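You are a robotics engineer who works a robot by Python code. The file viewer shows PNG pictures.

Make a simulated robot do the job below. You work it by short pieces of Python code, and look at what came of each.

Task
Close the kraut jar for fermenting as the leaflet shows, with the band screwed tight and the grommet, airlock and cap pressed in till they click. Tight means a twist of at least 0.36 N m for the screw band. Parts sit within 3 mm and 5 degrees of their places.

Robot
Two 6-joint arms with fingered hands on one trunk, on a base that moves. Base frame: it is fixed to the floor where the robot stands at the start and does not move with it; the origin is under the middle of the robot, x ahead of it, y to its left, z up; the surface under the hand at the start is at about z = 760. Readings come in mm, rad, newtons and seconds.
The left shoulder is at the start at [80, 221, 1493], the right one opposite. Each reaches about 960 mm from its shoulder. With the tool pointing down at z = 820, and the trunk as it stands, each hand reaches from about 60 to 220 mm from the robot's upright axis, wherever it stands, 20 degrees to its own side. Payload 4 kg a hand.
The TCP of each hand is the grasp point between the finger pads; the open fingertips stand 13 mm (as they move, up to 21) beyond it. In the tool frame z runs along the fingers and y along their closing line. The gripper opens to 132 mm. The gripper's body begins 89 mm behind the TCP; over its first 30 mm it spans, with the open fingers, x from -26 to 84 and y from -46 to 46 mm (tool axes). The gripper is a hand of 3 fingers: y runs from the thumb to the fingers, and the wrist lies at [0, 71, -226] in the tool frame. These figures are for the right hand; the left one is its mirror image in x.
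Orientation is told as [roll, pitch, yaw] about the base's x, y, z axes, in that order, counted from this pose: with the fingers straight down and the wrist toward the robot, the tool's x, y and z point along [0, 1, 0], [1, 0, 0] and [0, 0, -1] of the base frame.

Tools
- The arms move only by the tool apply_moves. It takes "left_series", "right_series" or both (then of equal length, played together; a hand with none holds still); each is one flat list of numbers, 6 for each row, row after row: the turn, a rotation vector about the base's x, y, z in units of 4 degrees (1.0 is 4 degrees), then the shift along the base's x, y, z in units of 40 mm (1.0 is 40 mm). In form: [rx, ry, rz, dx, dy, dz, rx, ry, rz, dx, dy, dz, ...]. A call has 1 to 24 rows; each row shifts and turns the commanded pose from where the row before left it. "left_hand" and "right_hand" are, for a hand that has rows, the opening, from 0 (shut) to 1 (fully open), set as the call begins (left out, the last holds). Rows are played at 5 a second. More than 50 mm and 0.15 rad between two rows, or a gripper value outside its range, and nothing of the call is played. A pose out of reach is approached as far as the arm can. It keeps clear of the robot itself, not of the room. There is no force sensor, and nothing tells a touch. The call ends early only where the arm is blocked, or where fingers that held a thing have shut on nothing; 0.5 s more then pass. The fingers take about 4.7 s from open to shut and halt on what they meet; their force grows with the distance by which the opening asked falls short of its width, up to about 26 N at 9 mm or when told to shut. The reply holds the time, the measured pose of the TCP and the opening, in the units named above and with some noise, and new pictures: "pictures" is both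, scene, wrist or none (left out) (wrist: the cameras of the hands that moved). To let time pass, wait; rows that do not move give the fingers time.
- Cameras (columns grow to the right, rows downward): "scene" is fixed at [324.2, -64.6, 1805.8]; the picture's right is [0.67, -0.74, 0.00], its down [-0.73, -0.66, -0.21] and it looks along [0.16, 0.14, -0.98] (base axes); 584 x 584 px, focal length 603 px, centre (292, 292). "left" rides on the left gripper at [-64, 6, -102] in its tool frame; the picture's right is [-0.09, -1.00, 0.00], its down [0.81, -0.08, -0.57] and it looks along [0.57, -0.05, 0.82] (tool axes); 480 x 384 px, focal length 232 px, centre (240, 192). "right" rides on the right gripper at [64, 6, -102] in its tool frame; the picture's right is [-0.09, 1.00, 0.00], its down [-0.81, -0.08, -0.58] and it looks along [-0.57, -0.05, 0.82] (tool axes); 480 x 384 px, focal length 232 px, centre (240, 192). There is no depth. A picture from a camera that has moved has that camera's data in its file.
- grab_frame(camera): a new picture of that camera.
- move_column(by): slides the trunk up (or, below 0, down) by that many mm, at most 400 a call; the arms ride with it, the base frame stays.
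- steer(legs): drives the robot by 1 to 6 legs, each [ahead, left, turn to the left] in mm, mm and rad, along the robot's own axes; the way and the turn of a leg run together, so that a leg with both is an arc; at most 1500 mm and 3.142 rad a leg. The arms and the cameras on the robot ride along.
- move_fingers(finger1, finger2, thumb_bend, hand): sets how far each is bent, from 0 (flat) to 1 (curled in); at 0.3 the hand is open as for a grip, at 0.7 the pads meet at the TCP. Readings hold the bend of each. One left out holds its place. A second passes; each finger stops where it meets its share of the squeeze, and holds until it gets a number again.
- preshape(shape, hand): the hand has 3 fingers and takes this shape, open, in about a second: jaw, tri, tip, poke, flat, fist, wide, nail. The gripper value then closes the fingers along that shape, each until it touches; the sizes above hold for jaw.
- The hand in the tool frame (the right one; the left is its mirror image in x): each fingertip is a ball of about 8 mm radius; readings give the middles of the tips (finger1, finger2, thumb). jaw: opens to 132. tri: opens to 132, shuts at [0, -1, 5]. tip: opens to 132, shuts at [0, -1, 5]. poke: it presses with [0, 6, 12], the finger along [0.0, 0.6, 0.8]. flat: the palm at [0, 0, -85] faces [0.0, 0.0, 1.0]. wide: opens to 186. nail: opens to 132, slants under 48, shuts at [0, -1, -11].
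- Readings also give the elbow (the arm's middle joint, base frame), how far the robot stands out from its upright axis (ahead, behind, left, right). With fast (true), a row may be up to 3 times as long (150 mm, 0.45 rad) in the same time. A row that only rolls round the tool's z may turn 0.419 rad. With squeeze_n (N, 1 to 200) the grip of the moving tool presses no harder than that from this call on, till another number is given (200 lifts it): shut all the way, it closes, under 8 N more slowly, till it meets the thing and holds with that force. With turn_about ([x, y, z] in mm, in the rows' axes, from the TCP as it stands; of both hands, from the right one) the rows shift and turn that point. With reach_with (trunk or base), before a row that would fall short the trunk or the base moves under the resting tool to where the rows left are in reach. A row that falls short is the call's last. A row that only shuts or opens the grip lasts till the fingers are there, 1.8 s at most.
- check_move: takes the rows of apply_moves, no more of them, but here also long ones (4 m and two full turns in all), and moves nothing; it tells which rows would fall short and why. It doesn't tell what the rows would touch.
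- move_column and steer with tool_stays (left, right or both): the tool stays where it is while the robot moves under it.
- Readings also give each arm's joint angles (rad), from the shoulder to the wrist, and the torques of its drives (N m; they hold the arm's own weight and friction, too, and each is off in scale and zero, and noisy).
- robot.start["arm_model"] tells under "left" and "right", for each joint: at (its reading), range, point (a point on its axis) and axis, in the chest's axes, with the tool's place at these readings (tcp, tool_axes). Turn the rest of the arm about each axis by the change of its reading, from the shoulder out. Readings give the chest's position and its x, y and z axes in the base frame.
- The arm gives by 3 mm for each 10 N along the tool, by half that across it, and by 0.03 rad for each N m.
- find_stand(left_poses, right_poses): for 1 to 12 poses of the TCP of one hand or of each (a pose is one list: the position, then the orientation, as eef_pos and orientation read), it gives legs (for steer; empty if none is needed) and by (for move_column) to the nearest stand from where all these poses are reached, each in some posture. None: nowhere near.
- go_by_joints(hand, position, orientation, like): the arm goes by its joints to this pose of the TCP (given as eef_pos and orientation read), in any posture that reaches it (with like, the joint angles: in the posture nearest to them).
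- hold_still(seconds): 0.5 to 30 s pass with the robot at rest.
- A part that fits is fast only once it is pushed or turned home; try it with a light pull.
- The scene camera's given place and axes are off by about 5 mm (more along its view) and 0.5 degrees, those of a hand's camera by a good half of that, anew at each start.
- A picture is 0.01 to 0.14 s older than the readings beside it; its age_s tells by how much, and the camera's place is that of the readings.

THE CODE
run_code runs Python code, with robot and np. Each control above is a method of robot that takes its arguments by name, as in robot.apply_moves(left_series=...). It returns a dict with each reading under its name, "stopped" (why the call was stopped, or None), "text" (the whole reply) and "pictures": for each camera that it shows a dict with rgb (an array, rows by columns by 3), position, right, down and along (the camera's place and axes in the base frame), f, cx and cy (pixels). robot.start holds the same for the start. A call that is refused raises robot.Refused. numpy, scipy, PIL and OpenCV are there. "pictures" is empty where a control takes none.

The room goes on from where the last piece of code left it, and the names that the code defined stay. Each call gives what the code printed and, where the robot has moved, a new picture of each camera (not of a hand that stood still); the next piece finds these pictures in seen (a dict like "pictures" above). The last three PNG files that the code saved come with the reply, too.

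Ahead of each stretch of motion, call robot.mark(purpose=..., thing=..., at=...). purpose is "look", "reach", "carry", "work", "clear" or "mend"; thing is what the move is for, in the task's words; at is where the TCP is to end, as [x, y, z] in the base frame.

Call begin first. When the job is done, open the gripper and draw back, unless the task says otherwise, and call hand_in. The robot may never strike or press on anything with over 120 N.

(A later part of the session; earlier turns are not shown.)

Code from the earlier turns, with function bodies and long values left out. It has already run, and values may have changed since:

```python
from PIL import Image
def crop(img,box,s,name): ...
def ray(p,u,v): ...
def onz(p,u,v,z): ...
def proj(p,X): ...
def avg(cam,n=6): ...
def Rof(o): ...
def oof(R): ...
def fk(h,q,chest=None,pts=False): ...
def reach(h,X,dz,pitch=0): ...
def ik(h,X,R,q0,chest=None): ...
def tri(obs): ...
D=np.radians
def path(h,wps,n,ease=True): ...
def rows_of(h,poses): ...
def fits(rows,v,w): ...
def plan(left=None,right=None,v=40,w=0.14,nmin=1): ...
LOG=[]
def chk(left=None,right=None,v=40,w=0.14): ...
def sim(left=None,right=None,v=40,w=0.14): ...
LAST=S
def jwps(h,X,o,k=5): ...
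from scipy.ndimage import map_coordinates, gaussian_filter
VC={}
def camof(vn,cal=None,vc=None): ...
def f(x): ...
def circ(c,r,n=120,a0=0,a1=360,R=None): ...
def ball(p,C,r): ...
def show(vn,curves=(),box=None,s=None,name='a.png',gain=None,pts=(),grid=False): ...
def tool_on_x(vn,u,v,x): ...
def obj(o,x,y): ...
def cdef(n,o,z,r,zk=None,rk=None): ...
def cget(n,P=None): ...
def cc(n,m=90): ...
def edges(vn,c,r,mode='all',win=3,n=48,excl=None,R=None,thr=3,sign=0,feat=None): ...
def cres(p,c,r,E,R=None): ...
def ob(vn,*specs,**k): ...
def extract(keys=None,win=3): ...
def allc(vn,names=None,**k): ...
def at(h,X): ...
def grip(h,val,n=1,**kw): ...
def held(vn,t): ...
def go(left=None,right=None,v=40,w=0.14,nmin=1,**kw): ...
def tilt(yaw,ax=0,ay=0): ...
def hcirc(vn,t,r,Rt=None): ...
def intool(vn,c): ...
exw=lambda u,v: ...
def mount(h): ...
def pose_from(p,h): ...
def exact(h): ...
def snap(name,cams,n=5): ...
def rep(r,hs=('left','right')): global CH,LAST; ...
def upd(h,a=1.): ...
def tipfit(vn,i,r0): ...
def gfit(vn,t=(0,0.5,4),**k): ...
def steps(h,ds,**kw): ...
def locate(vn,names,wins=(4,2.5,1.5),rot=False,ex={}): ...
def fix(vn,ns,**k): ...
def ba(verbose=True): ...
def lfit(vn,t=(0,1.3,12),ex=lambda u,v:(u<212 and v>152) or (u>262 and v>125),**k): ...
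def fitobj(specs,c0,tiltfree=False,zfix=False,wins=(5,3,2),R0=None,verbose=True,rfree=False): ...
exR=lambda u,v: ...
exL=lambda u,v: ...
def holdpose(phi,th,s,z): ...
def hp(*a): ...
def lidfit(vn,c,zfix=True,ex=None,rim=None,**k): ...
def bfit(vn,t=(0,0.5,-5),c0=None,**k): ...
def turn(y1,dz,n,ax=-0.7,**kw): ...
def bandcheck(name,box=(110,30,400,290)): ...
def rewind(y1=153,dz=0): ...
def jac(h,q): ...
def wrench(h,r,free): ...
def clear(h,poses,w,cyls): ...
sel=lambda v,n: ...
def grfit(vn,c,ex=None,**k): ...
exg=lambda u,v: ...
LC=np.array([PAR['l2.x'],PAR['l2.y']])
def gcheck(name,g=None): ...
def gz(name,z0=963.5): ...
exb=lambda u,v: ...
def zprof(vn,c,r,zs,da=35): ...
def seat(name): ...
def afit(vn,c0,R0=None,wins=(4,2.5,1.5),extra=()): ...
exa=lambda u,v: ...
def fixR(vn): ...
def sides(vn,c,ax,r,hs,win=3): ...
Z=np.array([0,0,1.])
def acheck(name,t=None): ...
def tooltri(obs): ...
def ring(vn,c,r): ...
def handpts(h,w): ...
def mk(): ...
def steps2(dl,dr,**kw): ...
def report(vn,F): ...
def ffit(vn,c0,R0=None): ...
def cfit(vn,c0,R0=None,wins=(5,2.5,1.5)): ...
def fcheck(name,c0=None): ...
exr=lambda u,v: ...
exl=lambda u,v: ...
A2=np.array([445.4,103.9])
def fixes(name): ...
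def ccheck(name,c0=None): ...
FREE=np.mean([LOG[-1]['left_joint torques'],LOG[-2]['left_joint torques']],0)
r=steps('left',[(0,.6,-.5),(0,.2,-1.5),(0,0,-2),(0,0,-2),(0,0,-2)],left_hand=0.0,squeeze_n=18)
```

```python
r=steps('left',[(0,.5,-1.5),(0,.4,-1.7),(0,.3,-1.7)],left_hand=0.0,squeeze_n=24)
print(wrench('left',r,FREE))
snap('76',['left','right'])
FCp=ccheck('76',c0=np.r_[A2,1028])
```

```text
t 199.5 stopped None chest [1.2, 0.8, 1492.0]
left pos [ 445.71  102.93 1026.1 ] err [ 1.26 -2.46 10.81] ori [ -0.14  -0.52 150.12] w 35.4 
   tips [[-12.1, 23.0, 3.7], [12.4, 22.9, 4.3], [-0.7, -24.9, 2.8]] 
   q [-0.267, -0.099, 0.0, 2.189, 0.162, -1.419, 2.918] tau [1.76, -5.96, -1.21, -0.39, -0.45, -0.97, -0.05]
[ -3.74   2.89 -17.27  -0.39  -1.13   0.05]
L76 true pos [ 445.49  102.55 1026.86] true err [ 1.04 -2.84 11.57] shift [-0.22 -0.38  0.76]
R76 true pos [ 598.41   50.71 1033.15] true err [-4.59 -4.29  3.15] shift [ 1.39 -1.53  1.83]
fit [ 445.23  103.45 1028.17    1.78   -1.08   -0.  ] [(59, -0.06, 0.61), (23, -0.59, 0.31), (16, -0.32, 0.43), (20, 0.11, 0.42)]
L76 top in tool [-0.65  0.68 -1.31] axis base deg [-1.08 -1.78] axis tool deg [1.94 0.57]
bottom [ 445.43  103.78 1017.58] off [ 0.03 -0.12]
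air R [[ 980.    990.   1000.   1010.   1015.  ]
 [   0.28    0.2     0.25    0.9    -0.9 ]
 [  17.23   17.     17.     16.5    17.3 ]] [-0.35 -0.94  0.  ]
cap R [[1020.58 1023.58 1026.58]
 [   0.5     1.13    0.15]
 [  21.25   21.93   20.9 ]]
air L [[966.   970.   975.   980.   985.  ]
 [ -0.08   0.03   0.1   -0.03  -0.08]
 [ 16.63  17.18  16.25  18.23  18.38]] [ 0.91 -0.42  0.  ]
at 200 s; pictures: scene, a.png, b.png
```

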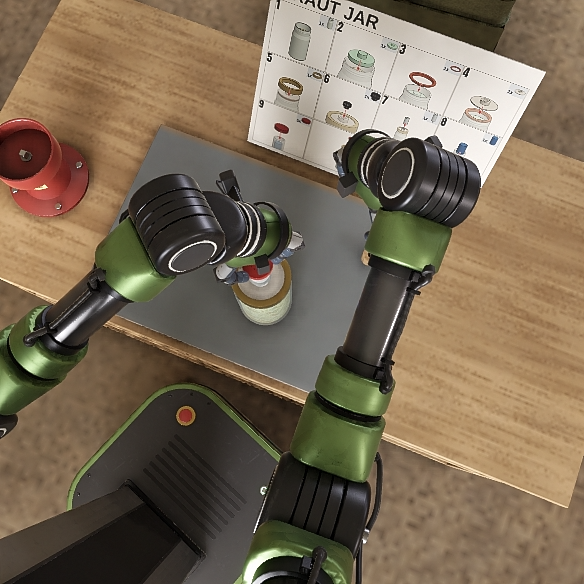

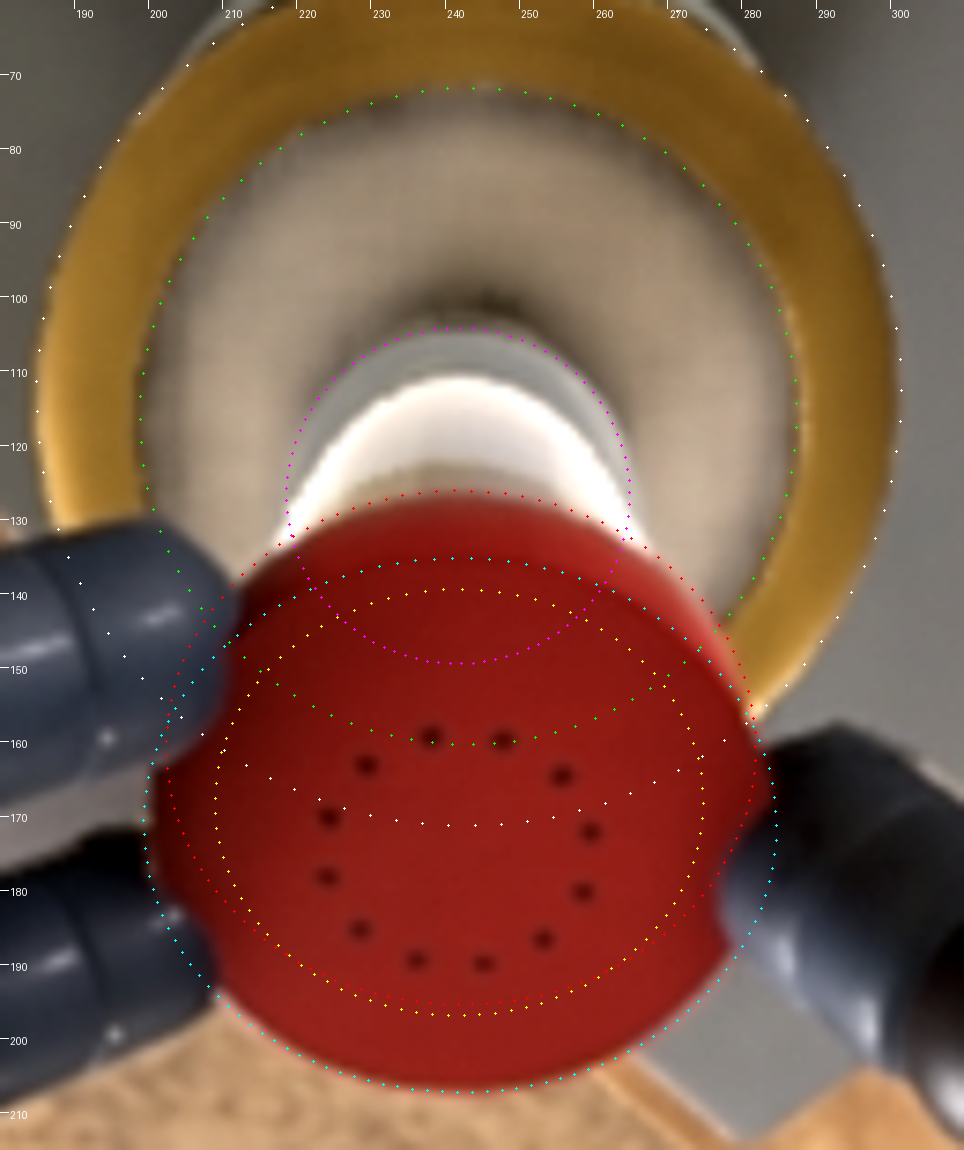

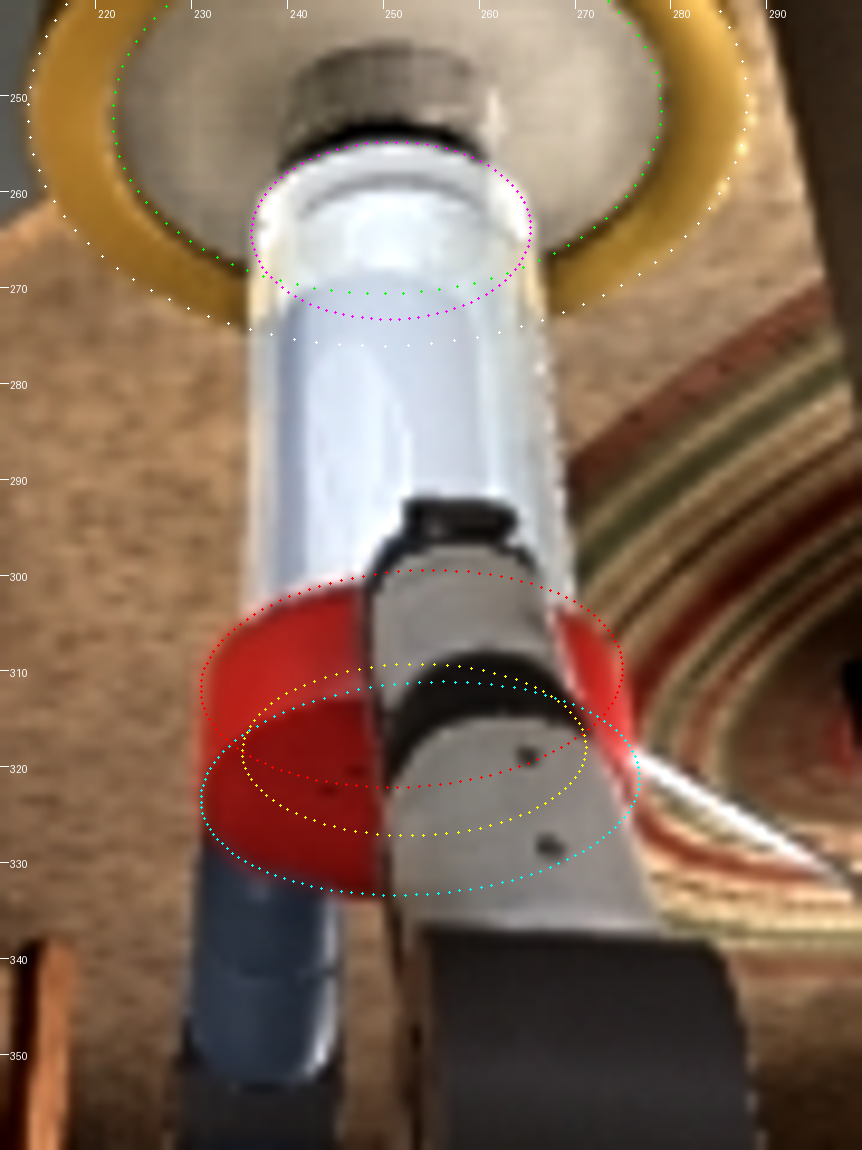

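```python
r=steps('left',[(0,.2,-1.5),(0,.1,-1.5)])
print(wrench('left',r,FREE))
snap('77',['left','right'])
FCp=ccheck('77',c0=np.r_[A2,1028])
def capedge(vn):
    p=camof(vn); d=p['position'][:2]-A2; a0=np.arctan2(d[1],d[0]); a=a0+D(np.linspace(20,45,15))
    img=p['rgb'].astype(float)[...,1]; zz=np.arange(1012,1024,.1); out=[]
    for z in zz:
        U=proj(p,np.c_[A2[0]+21.2*np.cos(a),A2[1]+21.2*np.sin(a),0*a+z])-.5
        out.append(map_coordinates(img,[U[:,1],U[:,0]],order=1).mean())
    out=np.array(out); m=(out[:15].mean()+out[-10:].mean())/2
    return round(float(zz[np.argmax(out<m)]),2)
print([(v,capedge(v)) for v in ('R74','R75','R76','R77')])
```

```text
t 200.1 stopped None chest [1.1, 0.6, 1492.0]
left pos [ 445.4   104.17 1025.03] err [ 0.95 -1.52 12.74] ori [ -0.09  -0.74 150.1 ] w 36.7 
   tips [[-12.1, 23.0, 3.7], [11.4, 24.0, 3.6], [-0.7, -24.9, 2.8]] 
   q [-0.267, -0.098, 0.0, 2.185, 0.162, -1.419, 2.918] tau [2.47, -5.87, -0.13, -1.33, -0.69, -0.85, -0.18]
[ -0.53   4.17 -19.43  -0.55  -0.72  -0.08]
L77 true pos [ 446.74  103.68 1025.  ] true err [ 2.29 -2.01 12.71] shift [ 1.34 -0.49 -0.03]
R77 true pos [ 598.5    50.62 1033.35] true err [-4.5  -4.38  3.35] shift [ 1.46 -1.54  1.85]
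fit [ 446.28  104.43 1026.89    2.88    2.79   -0.  ] [(55, -0.05, 0.68), (23, -0.21, 0.24), (8, 0.27, 1.15), (22, 0.26, 0.62)]
L77 top in tool [-0.42  0.8  -1.88] axis base deg [ 2.79 -2.87] axis tool deg [ 1.01 -3.11]
bottom [ 445.76  104.96 1016.32] off [0.36 1.06]
air R [[ 980.    990.   1000.   1010.   1015.  ]
 [   0.1     0.25    0.28    0.03   -1.08]
 [  17.     17.     17.08   17.43   17.13]] [-0.35 -0.94  0.  ]
cap R [[1019.32 1022.32 1025.32]
 [   0.48    0.43    0.08]
 [  21.28   21.28   20.83]]
air L [[966.   970.   975.   980.   985.  ]
 [ -0.58   0.55   0.08  -1.25  -0.23]
 [ 16.63  16.5   18.23  17.15  18.18]] [ 0.9  -0.43  0.  ]
[('R74', 1020.2), ('R75', 1019.7), ('R76', 1018.5), ('R77', 1018.5)]
at 200 s; pictures: scene, a.png, b.png
```

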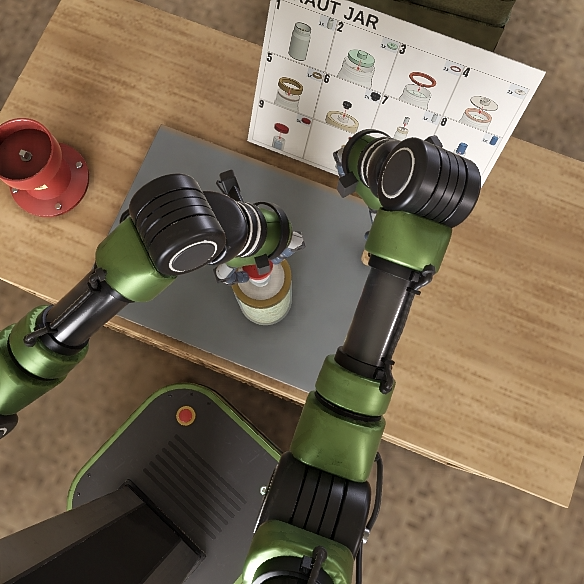

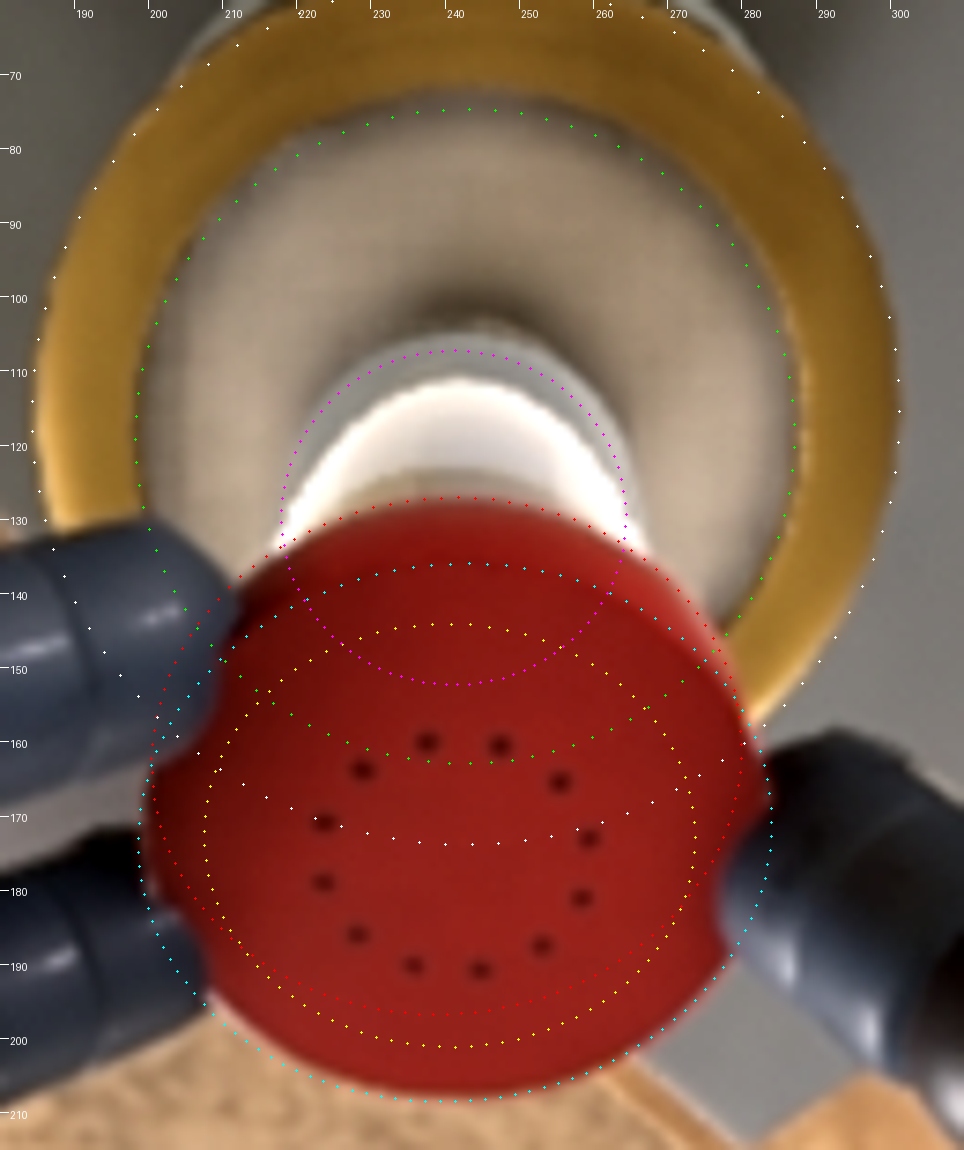

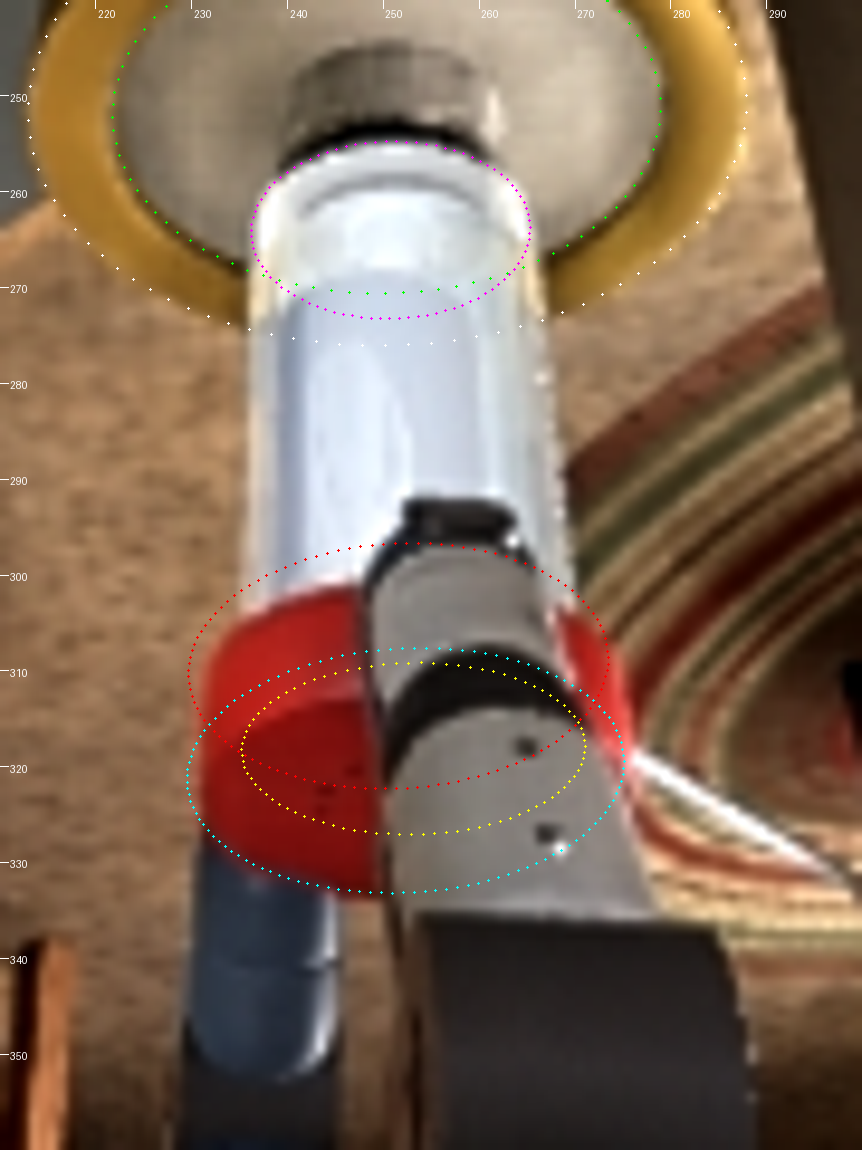

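```python
r=steps('left',[(0,-.5,4),(0,-.5,4),(0,-.4,3.5),(0,0,2.2),(0,0,1.6)])
print(wrench('left',r,FREE))
snap('78',['left','right'])
FCp=ccheck('78',c0=np.r_[A2,1028.2])
print([(v,capedge(v)) for v in ('R76','R77','R78')])
```

```text
t 201.5 stopped None chest [3.8, 0.8, 1492.1]
left pos [ 445.67  104.43 1029.09] err [1.22 0.14 1.51] ori [  0.07  -0.99 150.11] w 36.3 
   tips [[-12.3, 23.2, 4.3], [11.6, 23.9, 5.4], [0.6, -25.1, 2.0]] 
   q [-0.269, -0.094, 0.0, 2.201, 0.161, -1.442, 2.923] tau [0.41, 2.15, -0.21, 4.79, -0.08, -0.04, 0.23]
[ 2.42 -3.7  -0.23  0.96  0.57  0.37]
L78 true pos [ 445.26  103.94 1030.24] true err [ 0.81 -0.35  2.65] shift [-0.41 -0.49  1.14]
R78 true pos [ 598.33   51.61 1031.76] true err [-4.67 -3.39  1.76] shift [ 1.52 -1.03 -0.18]
fit [ 444.3   105.   1029.12   -0.13   -1.06   -0.  ] [(57, 0.01, 0.42), (23, -0.42, 0.21), (16, -1.08, 0.09), (19, -0.0, 0.57)]
L78 top in tool [-0.45  1.34  1.14] axis base deg [-1.06  0.13] axis tool deg [0.49 1.98]
bottom [ 444.5   104.98 1018.52] off [-0.9   1.08]
air R [[ 980.    990.   1000.   1010.   1015.  ]
 [  -0.1    -0.08   -0.1    -0.33    0.05]
 [  17.25   17.33   17.25   16.88   18.35]] [-0.35 -0.94  0.  ]
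cap R [[1021.52 1024.52 1027.52]
 [  -0.13   -0.6    -1.1 ]
 [  20.98   20.85   20.3 ]]
air L [[966.   970.   975.   980.   985.  ]
 [  0.25   0.33  -1.33  -0.3    0.1 ]
 [ 16.05  16.53  17.08  17.9   18.05]] [ 0.91 -0.42  0.  ]
[('R76', 1018.5), ('R77', 1018.5), ('R78', 1020.5)]
at 201 s; pictures: scene, left, a.png, b.png
```

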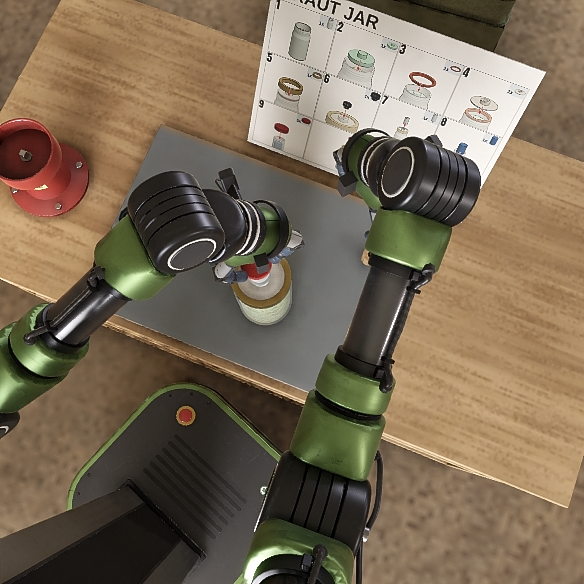

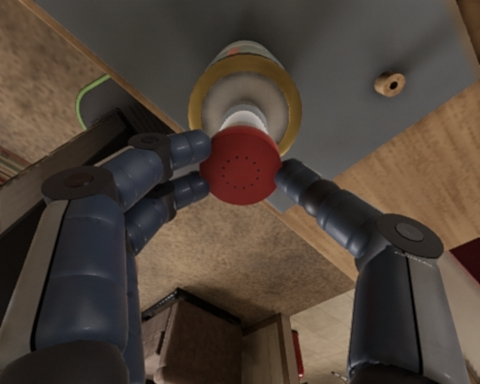

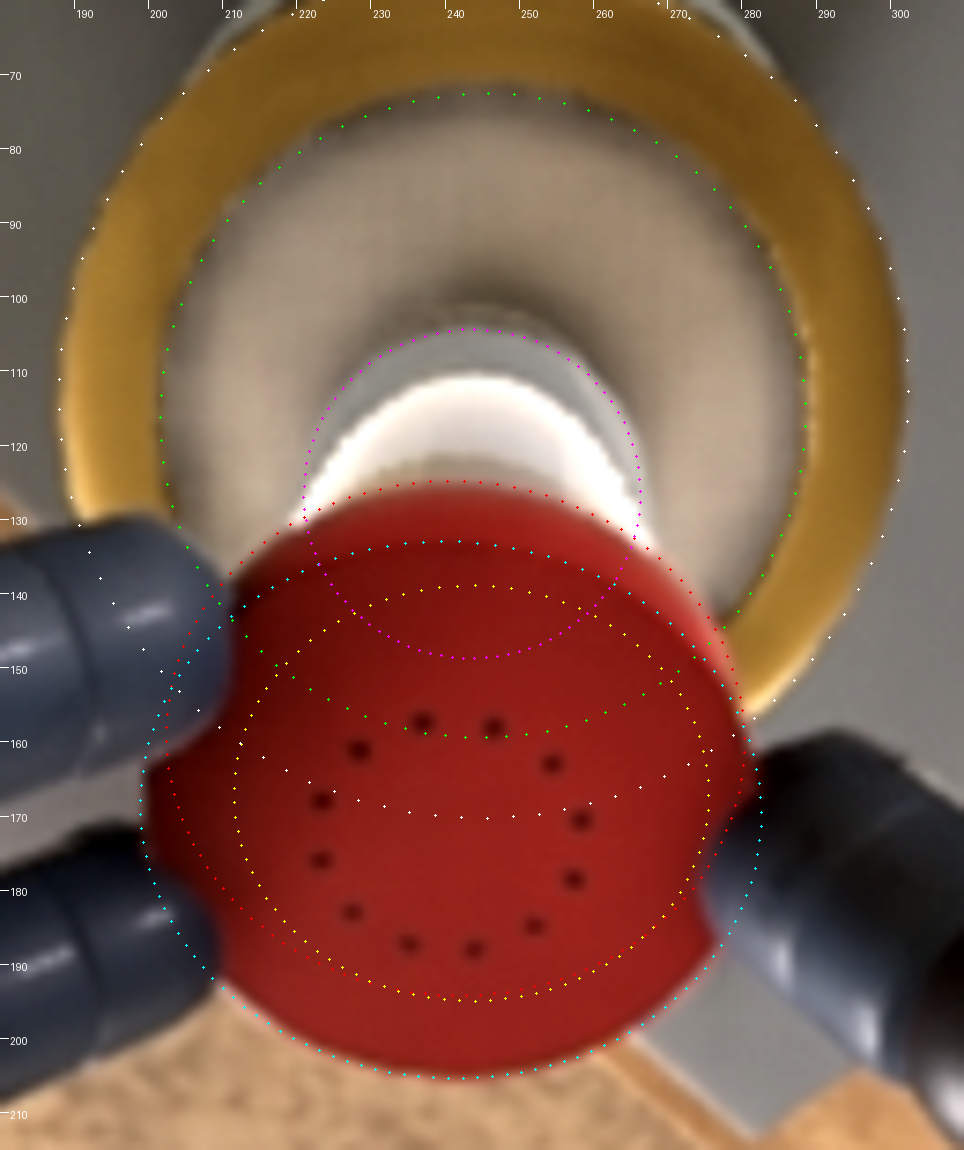

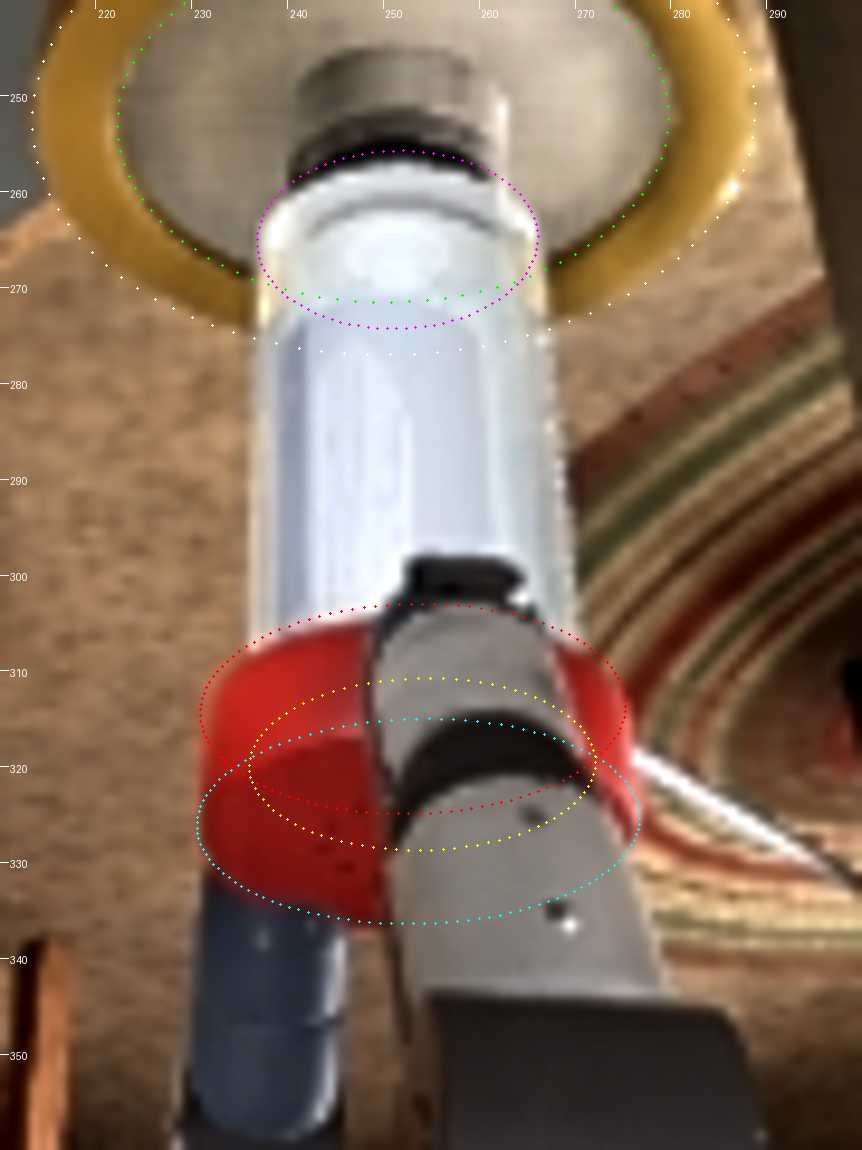

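```python
def fixB(vr):
    exr=lambda u,v:(234<u<270 and v>252)
    return fix(vr,['b2I','b2T:far'],ex={'b2I':lambda u,v:v>255,'b2T':exr})
zs3=np.arange(950,968,.5); print(zs3)
ims=[]
for vn in ['R72','R74','R77','R78']:
    fixB(vn); print(zprof(vn,LC,11.8,zs3,25).round(), capedge(vn))
    c=proj(camof(vn),np.r_[LC,954.8]).ravel()
    ims.append(show(vn,[cc('l2T'),cc('a2B')],box=(231,238,271,278),s=14,gain=.8,name=None))
W=Image.new('RGB',(1120,1120))
for i,im in enumerate(ims): W.paste(im,((i%2)*560,(i//2)*560))
W.save('a.png')
print(LAST['text'])
```

```text
[950.  950.5 951.  951.5 952.  952.5 953.  953.5 954.  954.5 955.  955.5
 956.  956.5 957.  957.5 958.  958.5 959.  959.5 960.  960.5 961.  961.5
 962.  962.5 963.  963.5 964.  964.5 965.  965.5 966.  966.5 967.  967.5]
R72 true pos [ 598.92   51.14 1032.8 ] true err [-4.08 -3.86  2.8 ] shift [-0.11 -1.29  1.19]
[103. 103. 102. 103. 106. 111. 117. 121. 123. 120. 103.  79.  55.  38.
  27.  25.  41.  64.  90. 117. 139. 152. 152. 150. 147. 143. 137. 130.
 123. 120. 125. 134. 146. 154. 160. 163.] 1012.0
R74 true pos [ 598.69   51.43 1032.59] true err [-4.31 -3.57  2.59] shift [-0.23 -1.27  1.09]
[ 97.  96.  96.  96.  99. 104. 109. 113. 115. 113.  99.  76.  53.  36.
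  28.  28.  44.  69.  95. 119. 139. 151. 151. 149. 147. 141. 135. 128.
 123. 120. 126. 136. 148. 156. 161. 163.] 1020.3
R77 true pos [ 598.5    50.54 1033.45] true err [-4.5  -4.46  3.45] shift [ 1.46 -1.61  1.95]
[ 84.  84.  84.  84.  84.  84.  84.  82.  79.  71.  63.  50.  35.  22.
  19.  31.  47.  71. 101. 129. 146. 149. 149. 147. 146. 143. 136. 127.
 120. 119. 121. 128. 142. 153. 160. 162.] 1018.6
R78 true pos [ 598.73   51.27 1033.3 ] true err [-4.27 -3.73  3.3 ] shift [ 1.92 -1.38  1.36]
[ 97.  97.  97.  97.  97.  94.  88.  79.  71.  64.  59.  57.  57.  58.
  56.  51.  42.  31.  21.  16.  22.  34.  52.  79. 108. 131. 145. 153.
 154. 152. 150. 144. 136. 129. 124. 122.] 1021.8
time_s: 201.5
left_eef_pos: [444.5, 104.4, 1029.5]
left_orientation: [0.002, -0.017, 2.62]
left_width: 36.3
left_shape: jaw
left_bend: [0.61, 0.61, 0.59]
left_fingertips: [[-12.3, 23.2, 4.3], [11.6, 23.9, 5.4], [0.6, -25.1, 2.0]]
left_joint angles: [-0.269, -0.094, 0.0, 2.201, 0.161, -1.442, 2.923]
left_joint torques: [0.41, 2.15, -0.21, 4.79, -0.08, -0.04, 0.23]
left_elbow: [84.1, 217.6, 1115.2]
right_eef_pos: [599.2, 50.8, 1030.6]
right_orientation: [-0.005, -0.006, -1.885]
right_width: 66.1
right_shape: jaw
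right_bend: [0.5, 0.5, 0.5]
right_fingertips: [[12.2, 41.0, 5.1], [-12.6, 40.4, 5.1], [-0.2, -41.3, 4.9]]
right_joint angles: [-0.393, 0.466, 0.0, 1.464, 0.513, -1.454, 2.344]
right_joint torques: [2.54, 18.08, 0.62, 7.05, 0.49, 0.3, -0.1]
right_elbow: [265.9, -143.8, 1172.6]
left joints allow a turn about the tool's z of: [1.222, 0.0]
trunk travel left (down, up): [-745.0, 95.0]
robot x, y, heading: [-0.3, -1.6, -0.0]
stands out: [685.0, 290.0, 310.0, 314.0]
chest position: [3.8, 0.8, 1492.1]
chest axes: [[1.0, 0.0, -0.0022], [-0.0001, 1.0, -0.0004], [0.0022, 0.0004, 1.0]]
at 201 s; pictures: a.png
```

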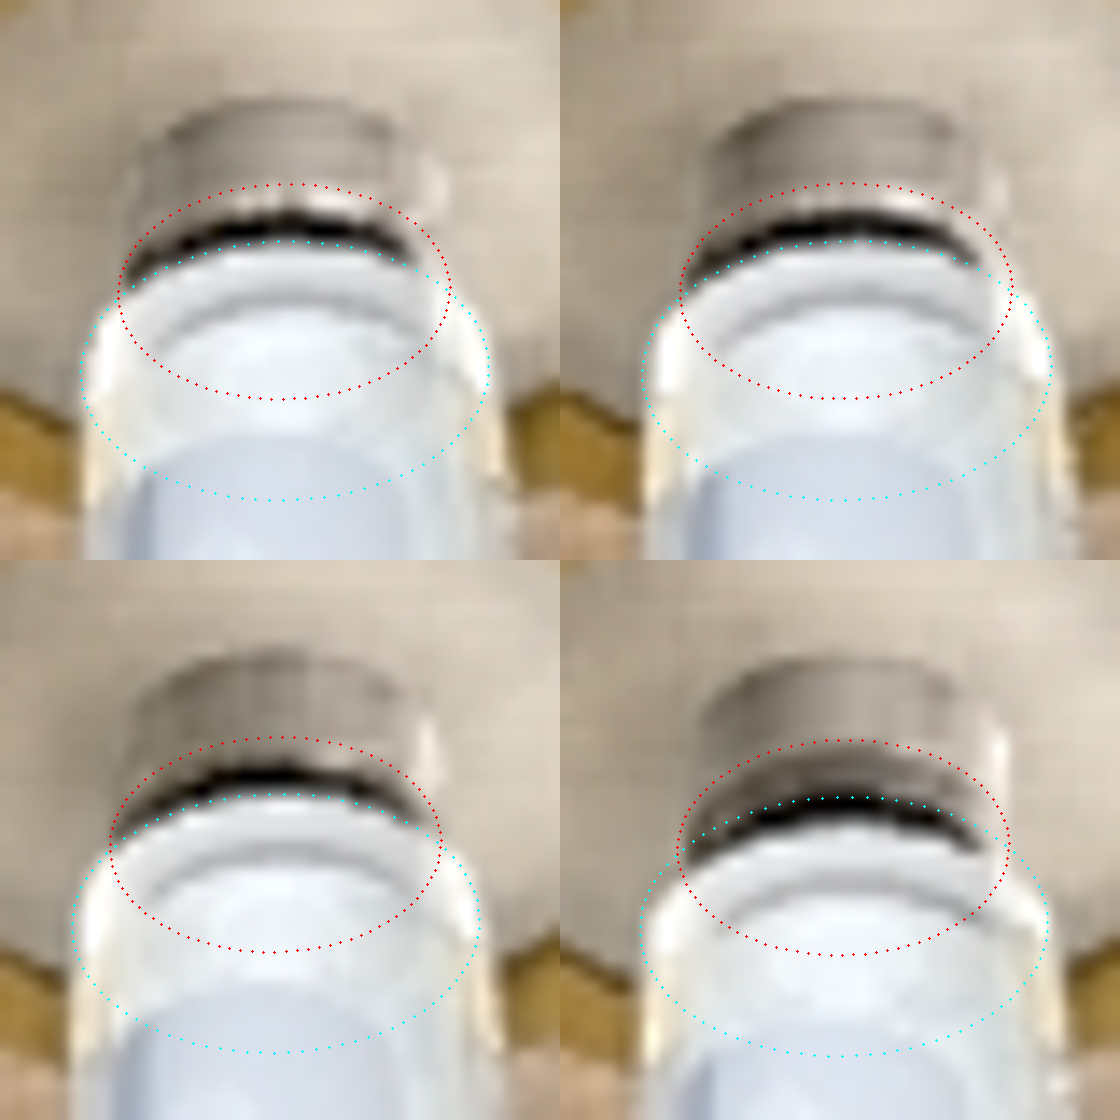

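```python
robot.mark(purpose='mend',thing='grommet',at=[445.3,103,1042])
r=steps('left',[(.1,-.4,2.5),(0,-.2,4.5),(0,0,5)])
print(wrench('left',r,FREE))
def stack(name,dz):
    """pose of grommet + airlock + cap, expected dz mm above their seat"""
    vl,vr='L'+name,'R'+name
    exl=lambda u,v:(208<u<276 and v>120) or (v>124 and u<240) or v>150
    fix(vl,['b2I','b2T'],ex={'b2I':exl,'b2T':lambda u,v:exl(u,v) or v<90},wins=(5,3,2,1.5)); fixB(vr)
    exf=lambda u,v:(u<214 and (134<v<164 or 171<v<196)) or (u>272 and 160<v<191)
    ext=lambda u,v:247<u<279
    F=fitobj([(vl,65.3,21.1,'all',dict(n=90,thr=2,excl=exf)),(vr,65.3,21.1,'far',dict(n=90,thr=1,win=2.5,excl=ext)),(vr,55.4,21.19,'near',dict(n=90,thr=1,win=2.5,excl=ext)),(vl,0,16.8,'near',dict(n=60,thr=1,win=2.5)),(vr,0,16.8,'near',dict(n=60,thr=1,win=2.5,sign=-1))],np.r_[A2,963+dz],tiltfree=True,wins=(4,2.5,1.5))
    ax=F['R'][:,2]; b=F['c']; g=b-ax*16; t=b+ax*65.3
    print('airlock bottom',b,'above seat',round(b[2]-963,2),'grommet tip off',g[:2]-LC,'cap off',t[:2]-A2,'lean',np.degrees(ax[:2]),'cap in tool',intool(vl,t))
    print('R sides',sides(vr,np.r_[A2,0],Z,17,b[2]+np.array([10,17,27,37,45]),1.8)[0].T[1],'boss',sides(vr,np.r_[LC,0],Z,14,[948,951],1.8)[0].T[1])
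    print('L sides',sides(vl,np.r_[A2,0],Z,17,b[2]+np.array([1,3,5,7]),1.8)[0].T[1])
    if dz<5: print(zprof(vr,LC,11.8,zs3,25).round(),capedge(vr))
    cs=[F['curves'][0],F['curves'][3],circ(g,6.8),cc('l2T'),cc('l2H'),cc('b2I')]
    show(vl,cs,box=(180,60,310,215),gain=1.0,grid=True)
    show(vr,cs,box=(215,235,290,300),gain=.9,grid=True,name='b.png')
    return F
snap('79',['left','right'])
FS0=stack('76',0)
FS=stack('79',14.7)
```

```text
t 202.4 stopped None chest [3.9, 0.8, 1492.2]
left pos [ 443.55  102.89 1041.74] err [-1.   -0.8   2.15] ori [  0.02  -0.96 150.09] w 36.3 
   tips [[-12.3, 23.2, 4.3], [11.6, 23.9, 5.4], [0.6, -25.1, 2.0]] 
   q [-0.272, -0.082, 0.0, 2.227, 0.157, -1.478, 2.932] tau [1.08, 1.7, -0.62, 4.31, 0.05, -0.03, 0.05]
[ 3.29 -0.99 -1.75  0.27  0.64 -0.05]
L76 true pos [ 446.56  103.47 1025.88] true err [ 2.11 -1.92 10.59] shift [ 0.85  0.55 -0.22]
R76 true pos [ 598.46   50.62 1033.33] true err [-4.54 -4.38  3.33] shift [ 1.44 -1.63  2.01]
fit [446.61 105.03 962.77  -0.44  -0.59  -0.  ] [(47, -0.24, 0.55), (16, -0.14, 0.62), (10, -0.82, 0.34), (20, -0.1, 0.19), (19, -0.49, 0.65)]
airlock bottom [446.61 105.03 962.77] above seat -0.23 grommet tip off [1.66 1.03] cap off [0.54 1.63] lean [-0.59  0.44] cap in tool [-1.48  1.58 -2.17]
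R sides [0.3  0.23 0.28 0.35 0.1 ] boss [ 0.43 -0.58]
L sides [ 0.73 -0.45 -0.48  0.68]
[ 84.  84.  85.  85.  85.  85.  84.  83.  80.  73.  64.  52.  37.  24.
  20.  33.  49.  73. 103. 132. 148. 151. 151. 150. 148. 145. 138. 129.
 121. 120. 122. 131. 144. 156. 162. 164.] 1018.7
L79 true pos [ 445.98  105.24 1043.86] true err [1.44 1.55 4.27] shift [2.43 2.35 2.12]
R79 true pos [ 598.65   51.34 1032.78] true err [-4.35 -3.66  2.78] shift [ 1.74 -1.22  0.94]
fit [446.59 105.2  976.84  -0.8   -1.36   0.  ] [(54, 0.13, 0.29), (14, -0.51, 0.38), (6, -1.22, 0.2), (18, 0.11, 0.21), (13, -0.28, 0.83)]
airlock bottom [446.59 105.2  976.84] above seat 13.84 grommet tip off [1.85 1.1 ] cap off [-0.36  2.21] lean [-1.36  0.8 ] cap in tool [-0.28  1.22  1.76]
R sides [1.23 1.28 1.08 1.05 1.2 ] boss [-0.8 -0.3]
L sides [ 0.38 -0.45 -1.15 -1.1 ]
at 202 s; pictures: scene, left, a.png, b.png
```

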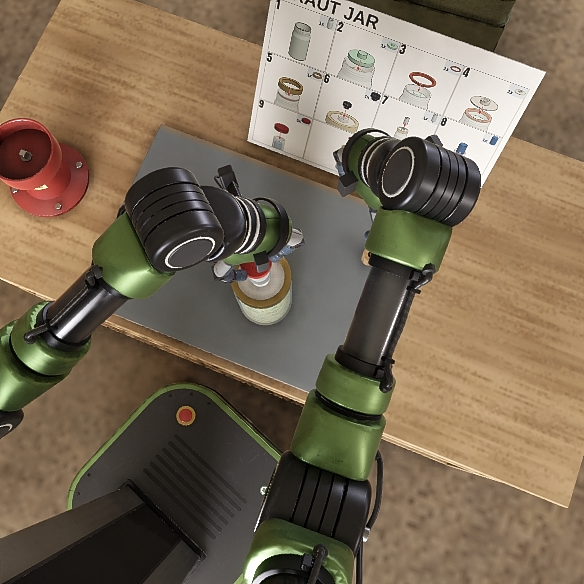

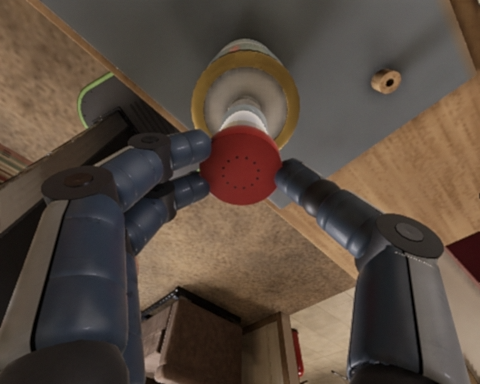

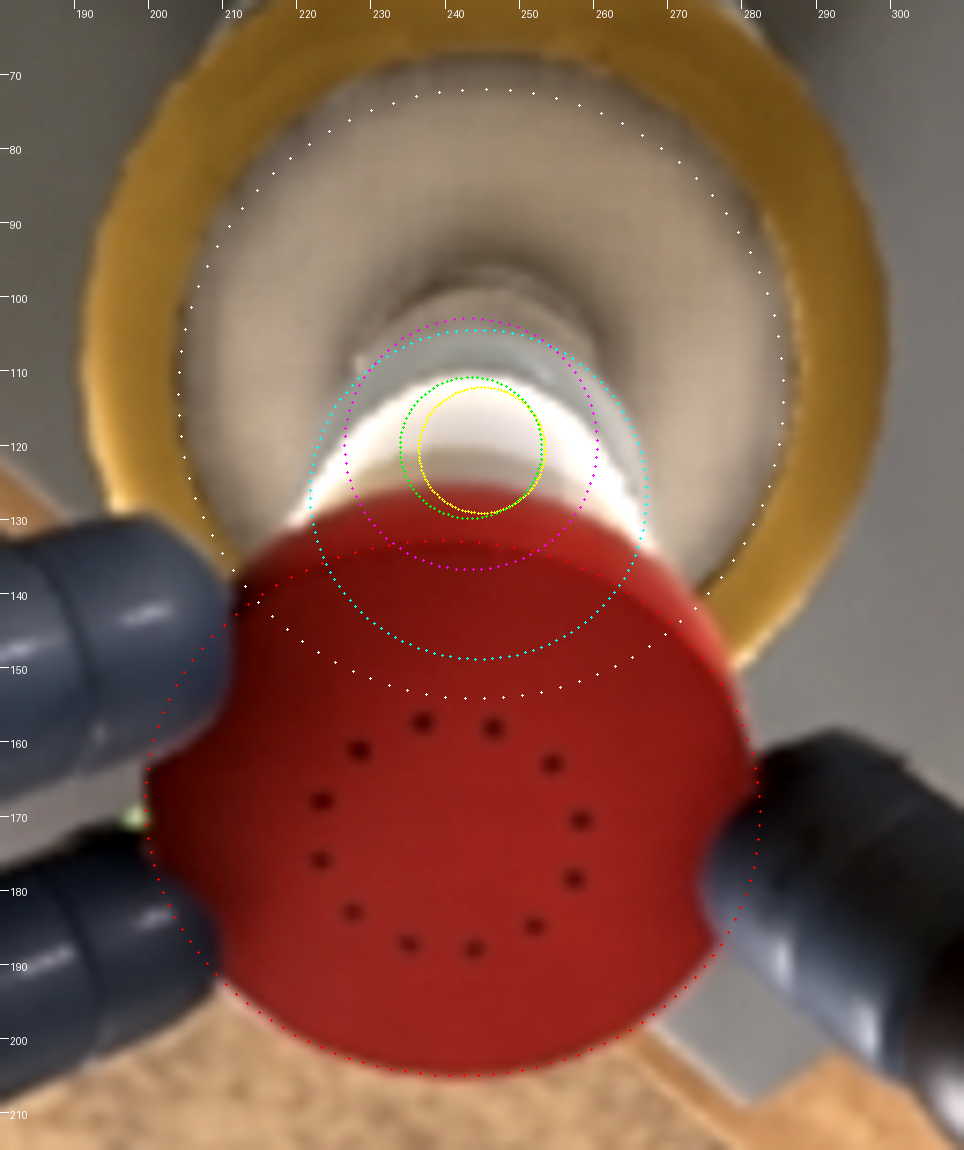

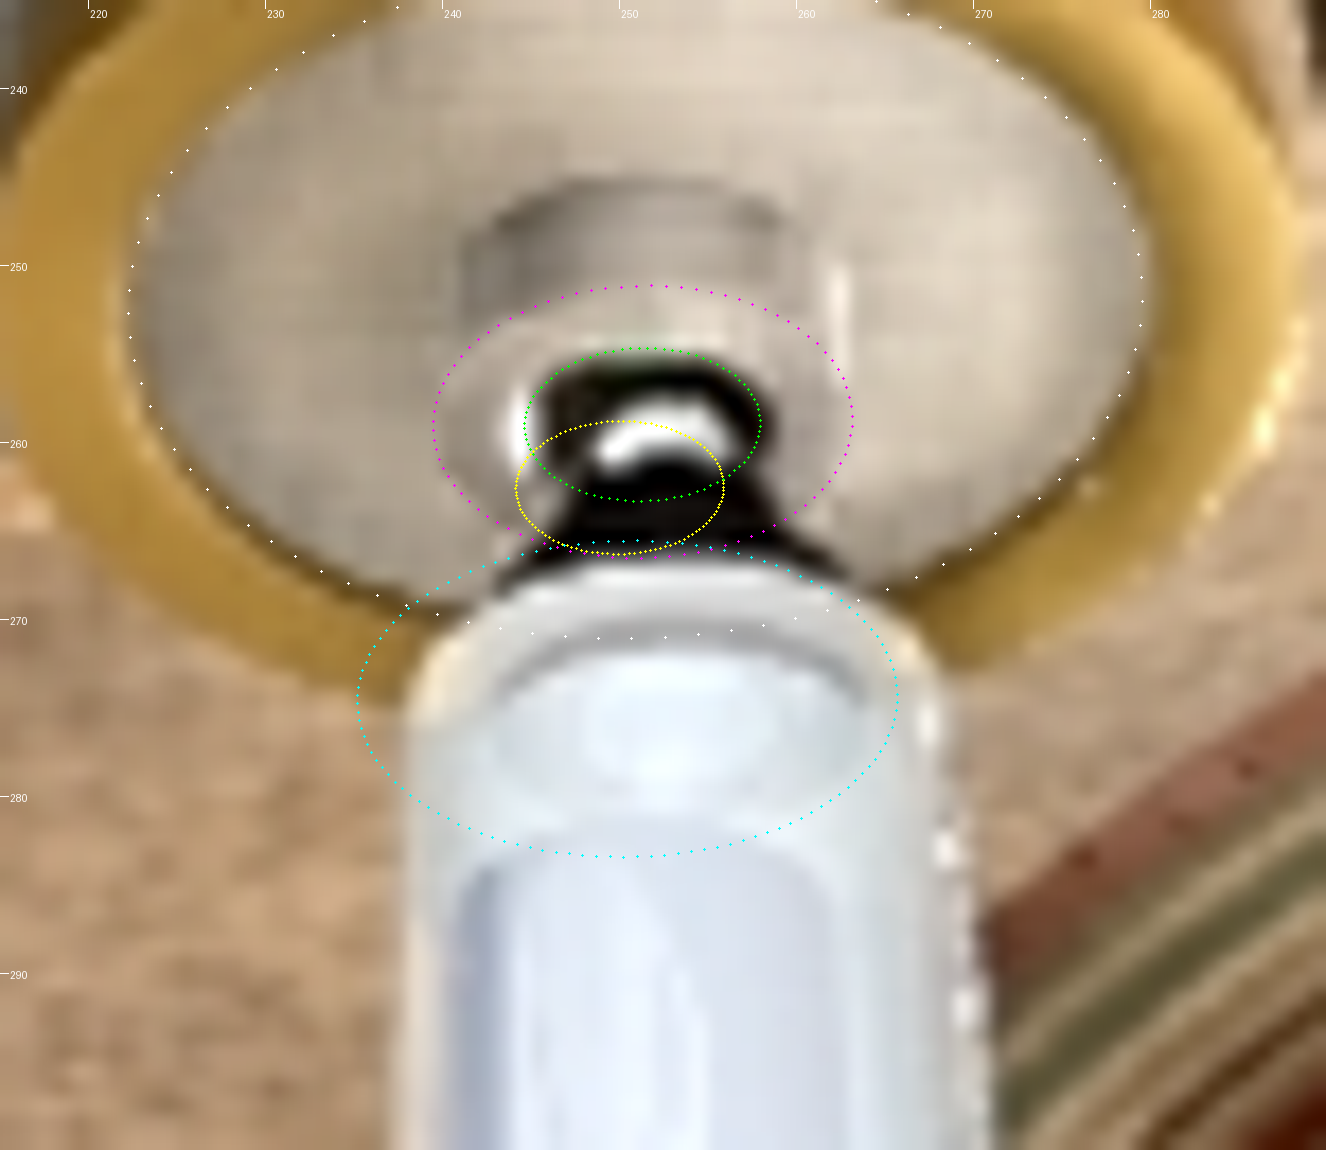

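```python
vl='L79'; VC[vl]=np.zeros(6)
exl=lambda u,v:(208<u<276 and v>120) or (v>124 and u<240) or v>150
E1=edges(vl,*cget('b2I'),win=4,n=72,excl=exl); E2=edges(vl,*cget('b2T'),win=4,n=72,excl=lambda u,v:exl(u,v) or v<90)
print(cres(camof(vl),*cget('b2I'),E1)); print(cres(camof(vl),*cget('b2T'),E2))
show(vl,[cc('b2I'),cc('b2T')],box=(180,45,310,175),gain=1.0,grid=True,pts=np.r_[E1,E2])
```

```text
[ 1.    1.13 -2.74 -2.74  0.38 -3.6  -3.85 -3.85 -1.62 -1.87 -3.84  0.75
  1.   -1.25 -1.   -3.72 -0.5   0.5   1.76  1.5  -0.37 -3.11 -2.99 -0.12
  1.38  0.88  1.63 -3.62 -0.12 -0.62 -0.38  0.   -0.13 -1.63 -1.75 -1.75
 -0.25 -0.13 -1.38 -1.25 -2.   -2.   -2.37  0.88  1.13]
[-1.25  0.5   0.63  0.5   0.87  0.5   0.87  0.5  -0.63 -0.63 -0.75 -1.
 -2.01 -1.63 -1.5  -1.38 -1.5  -1.25 -1.25 -1.   -1.12]
at 202 s; pictures: a.png
```

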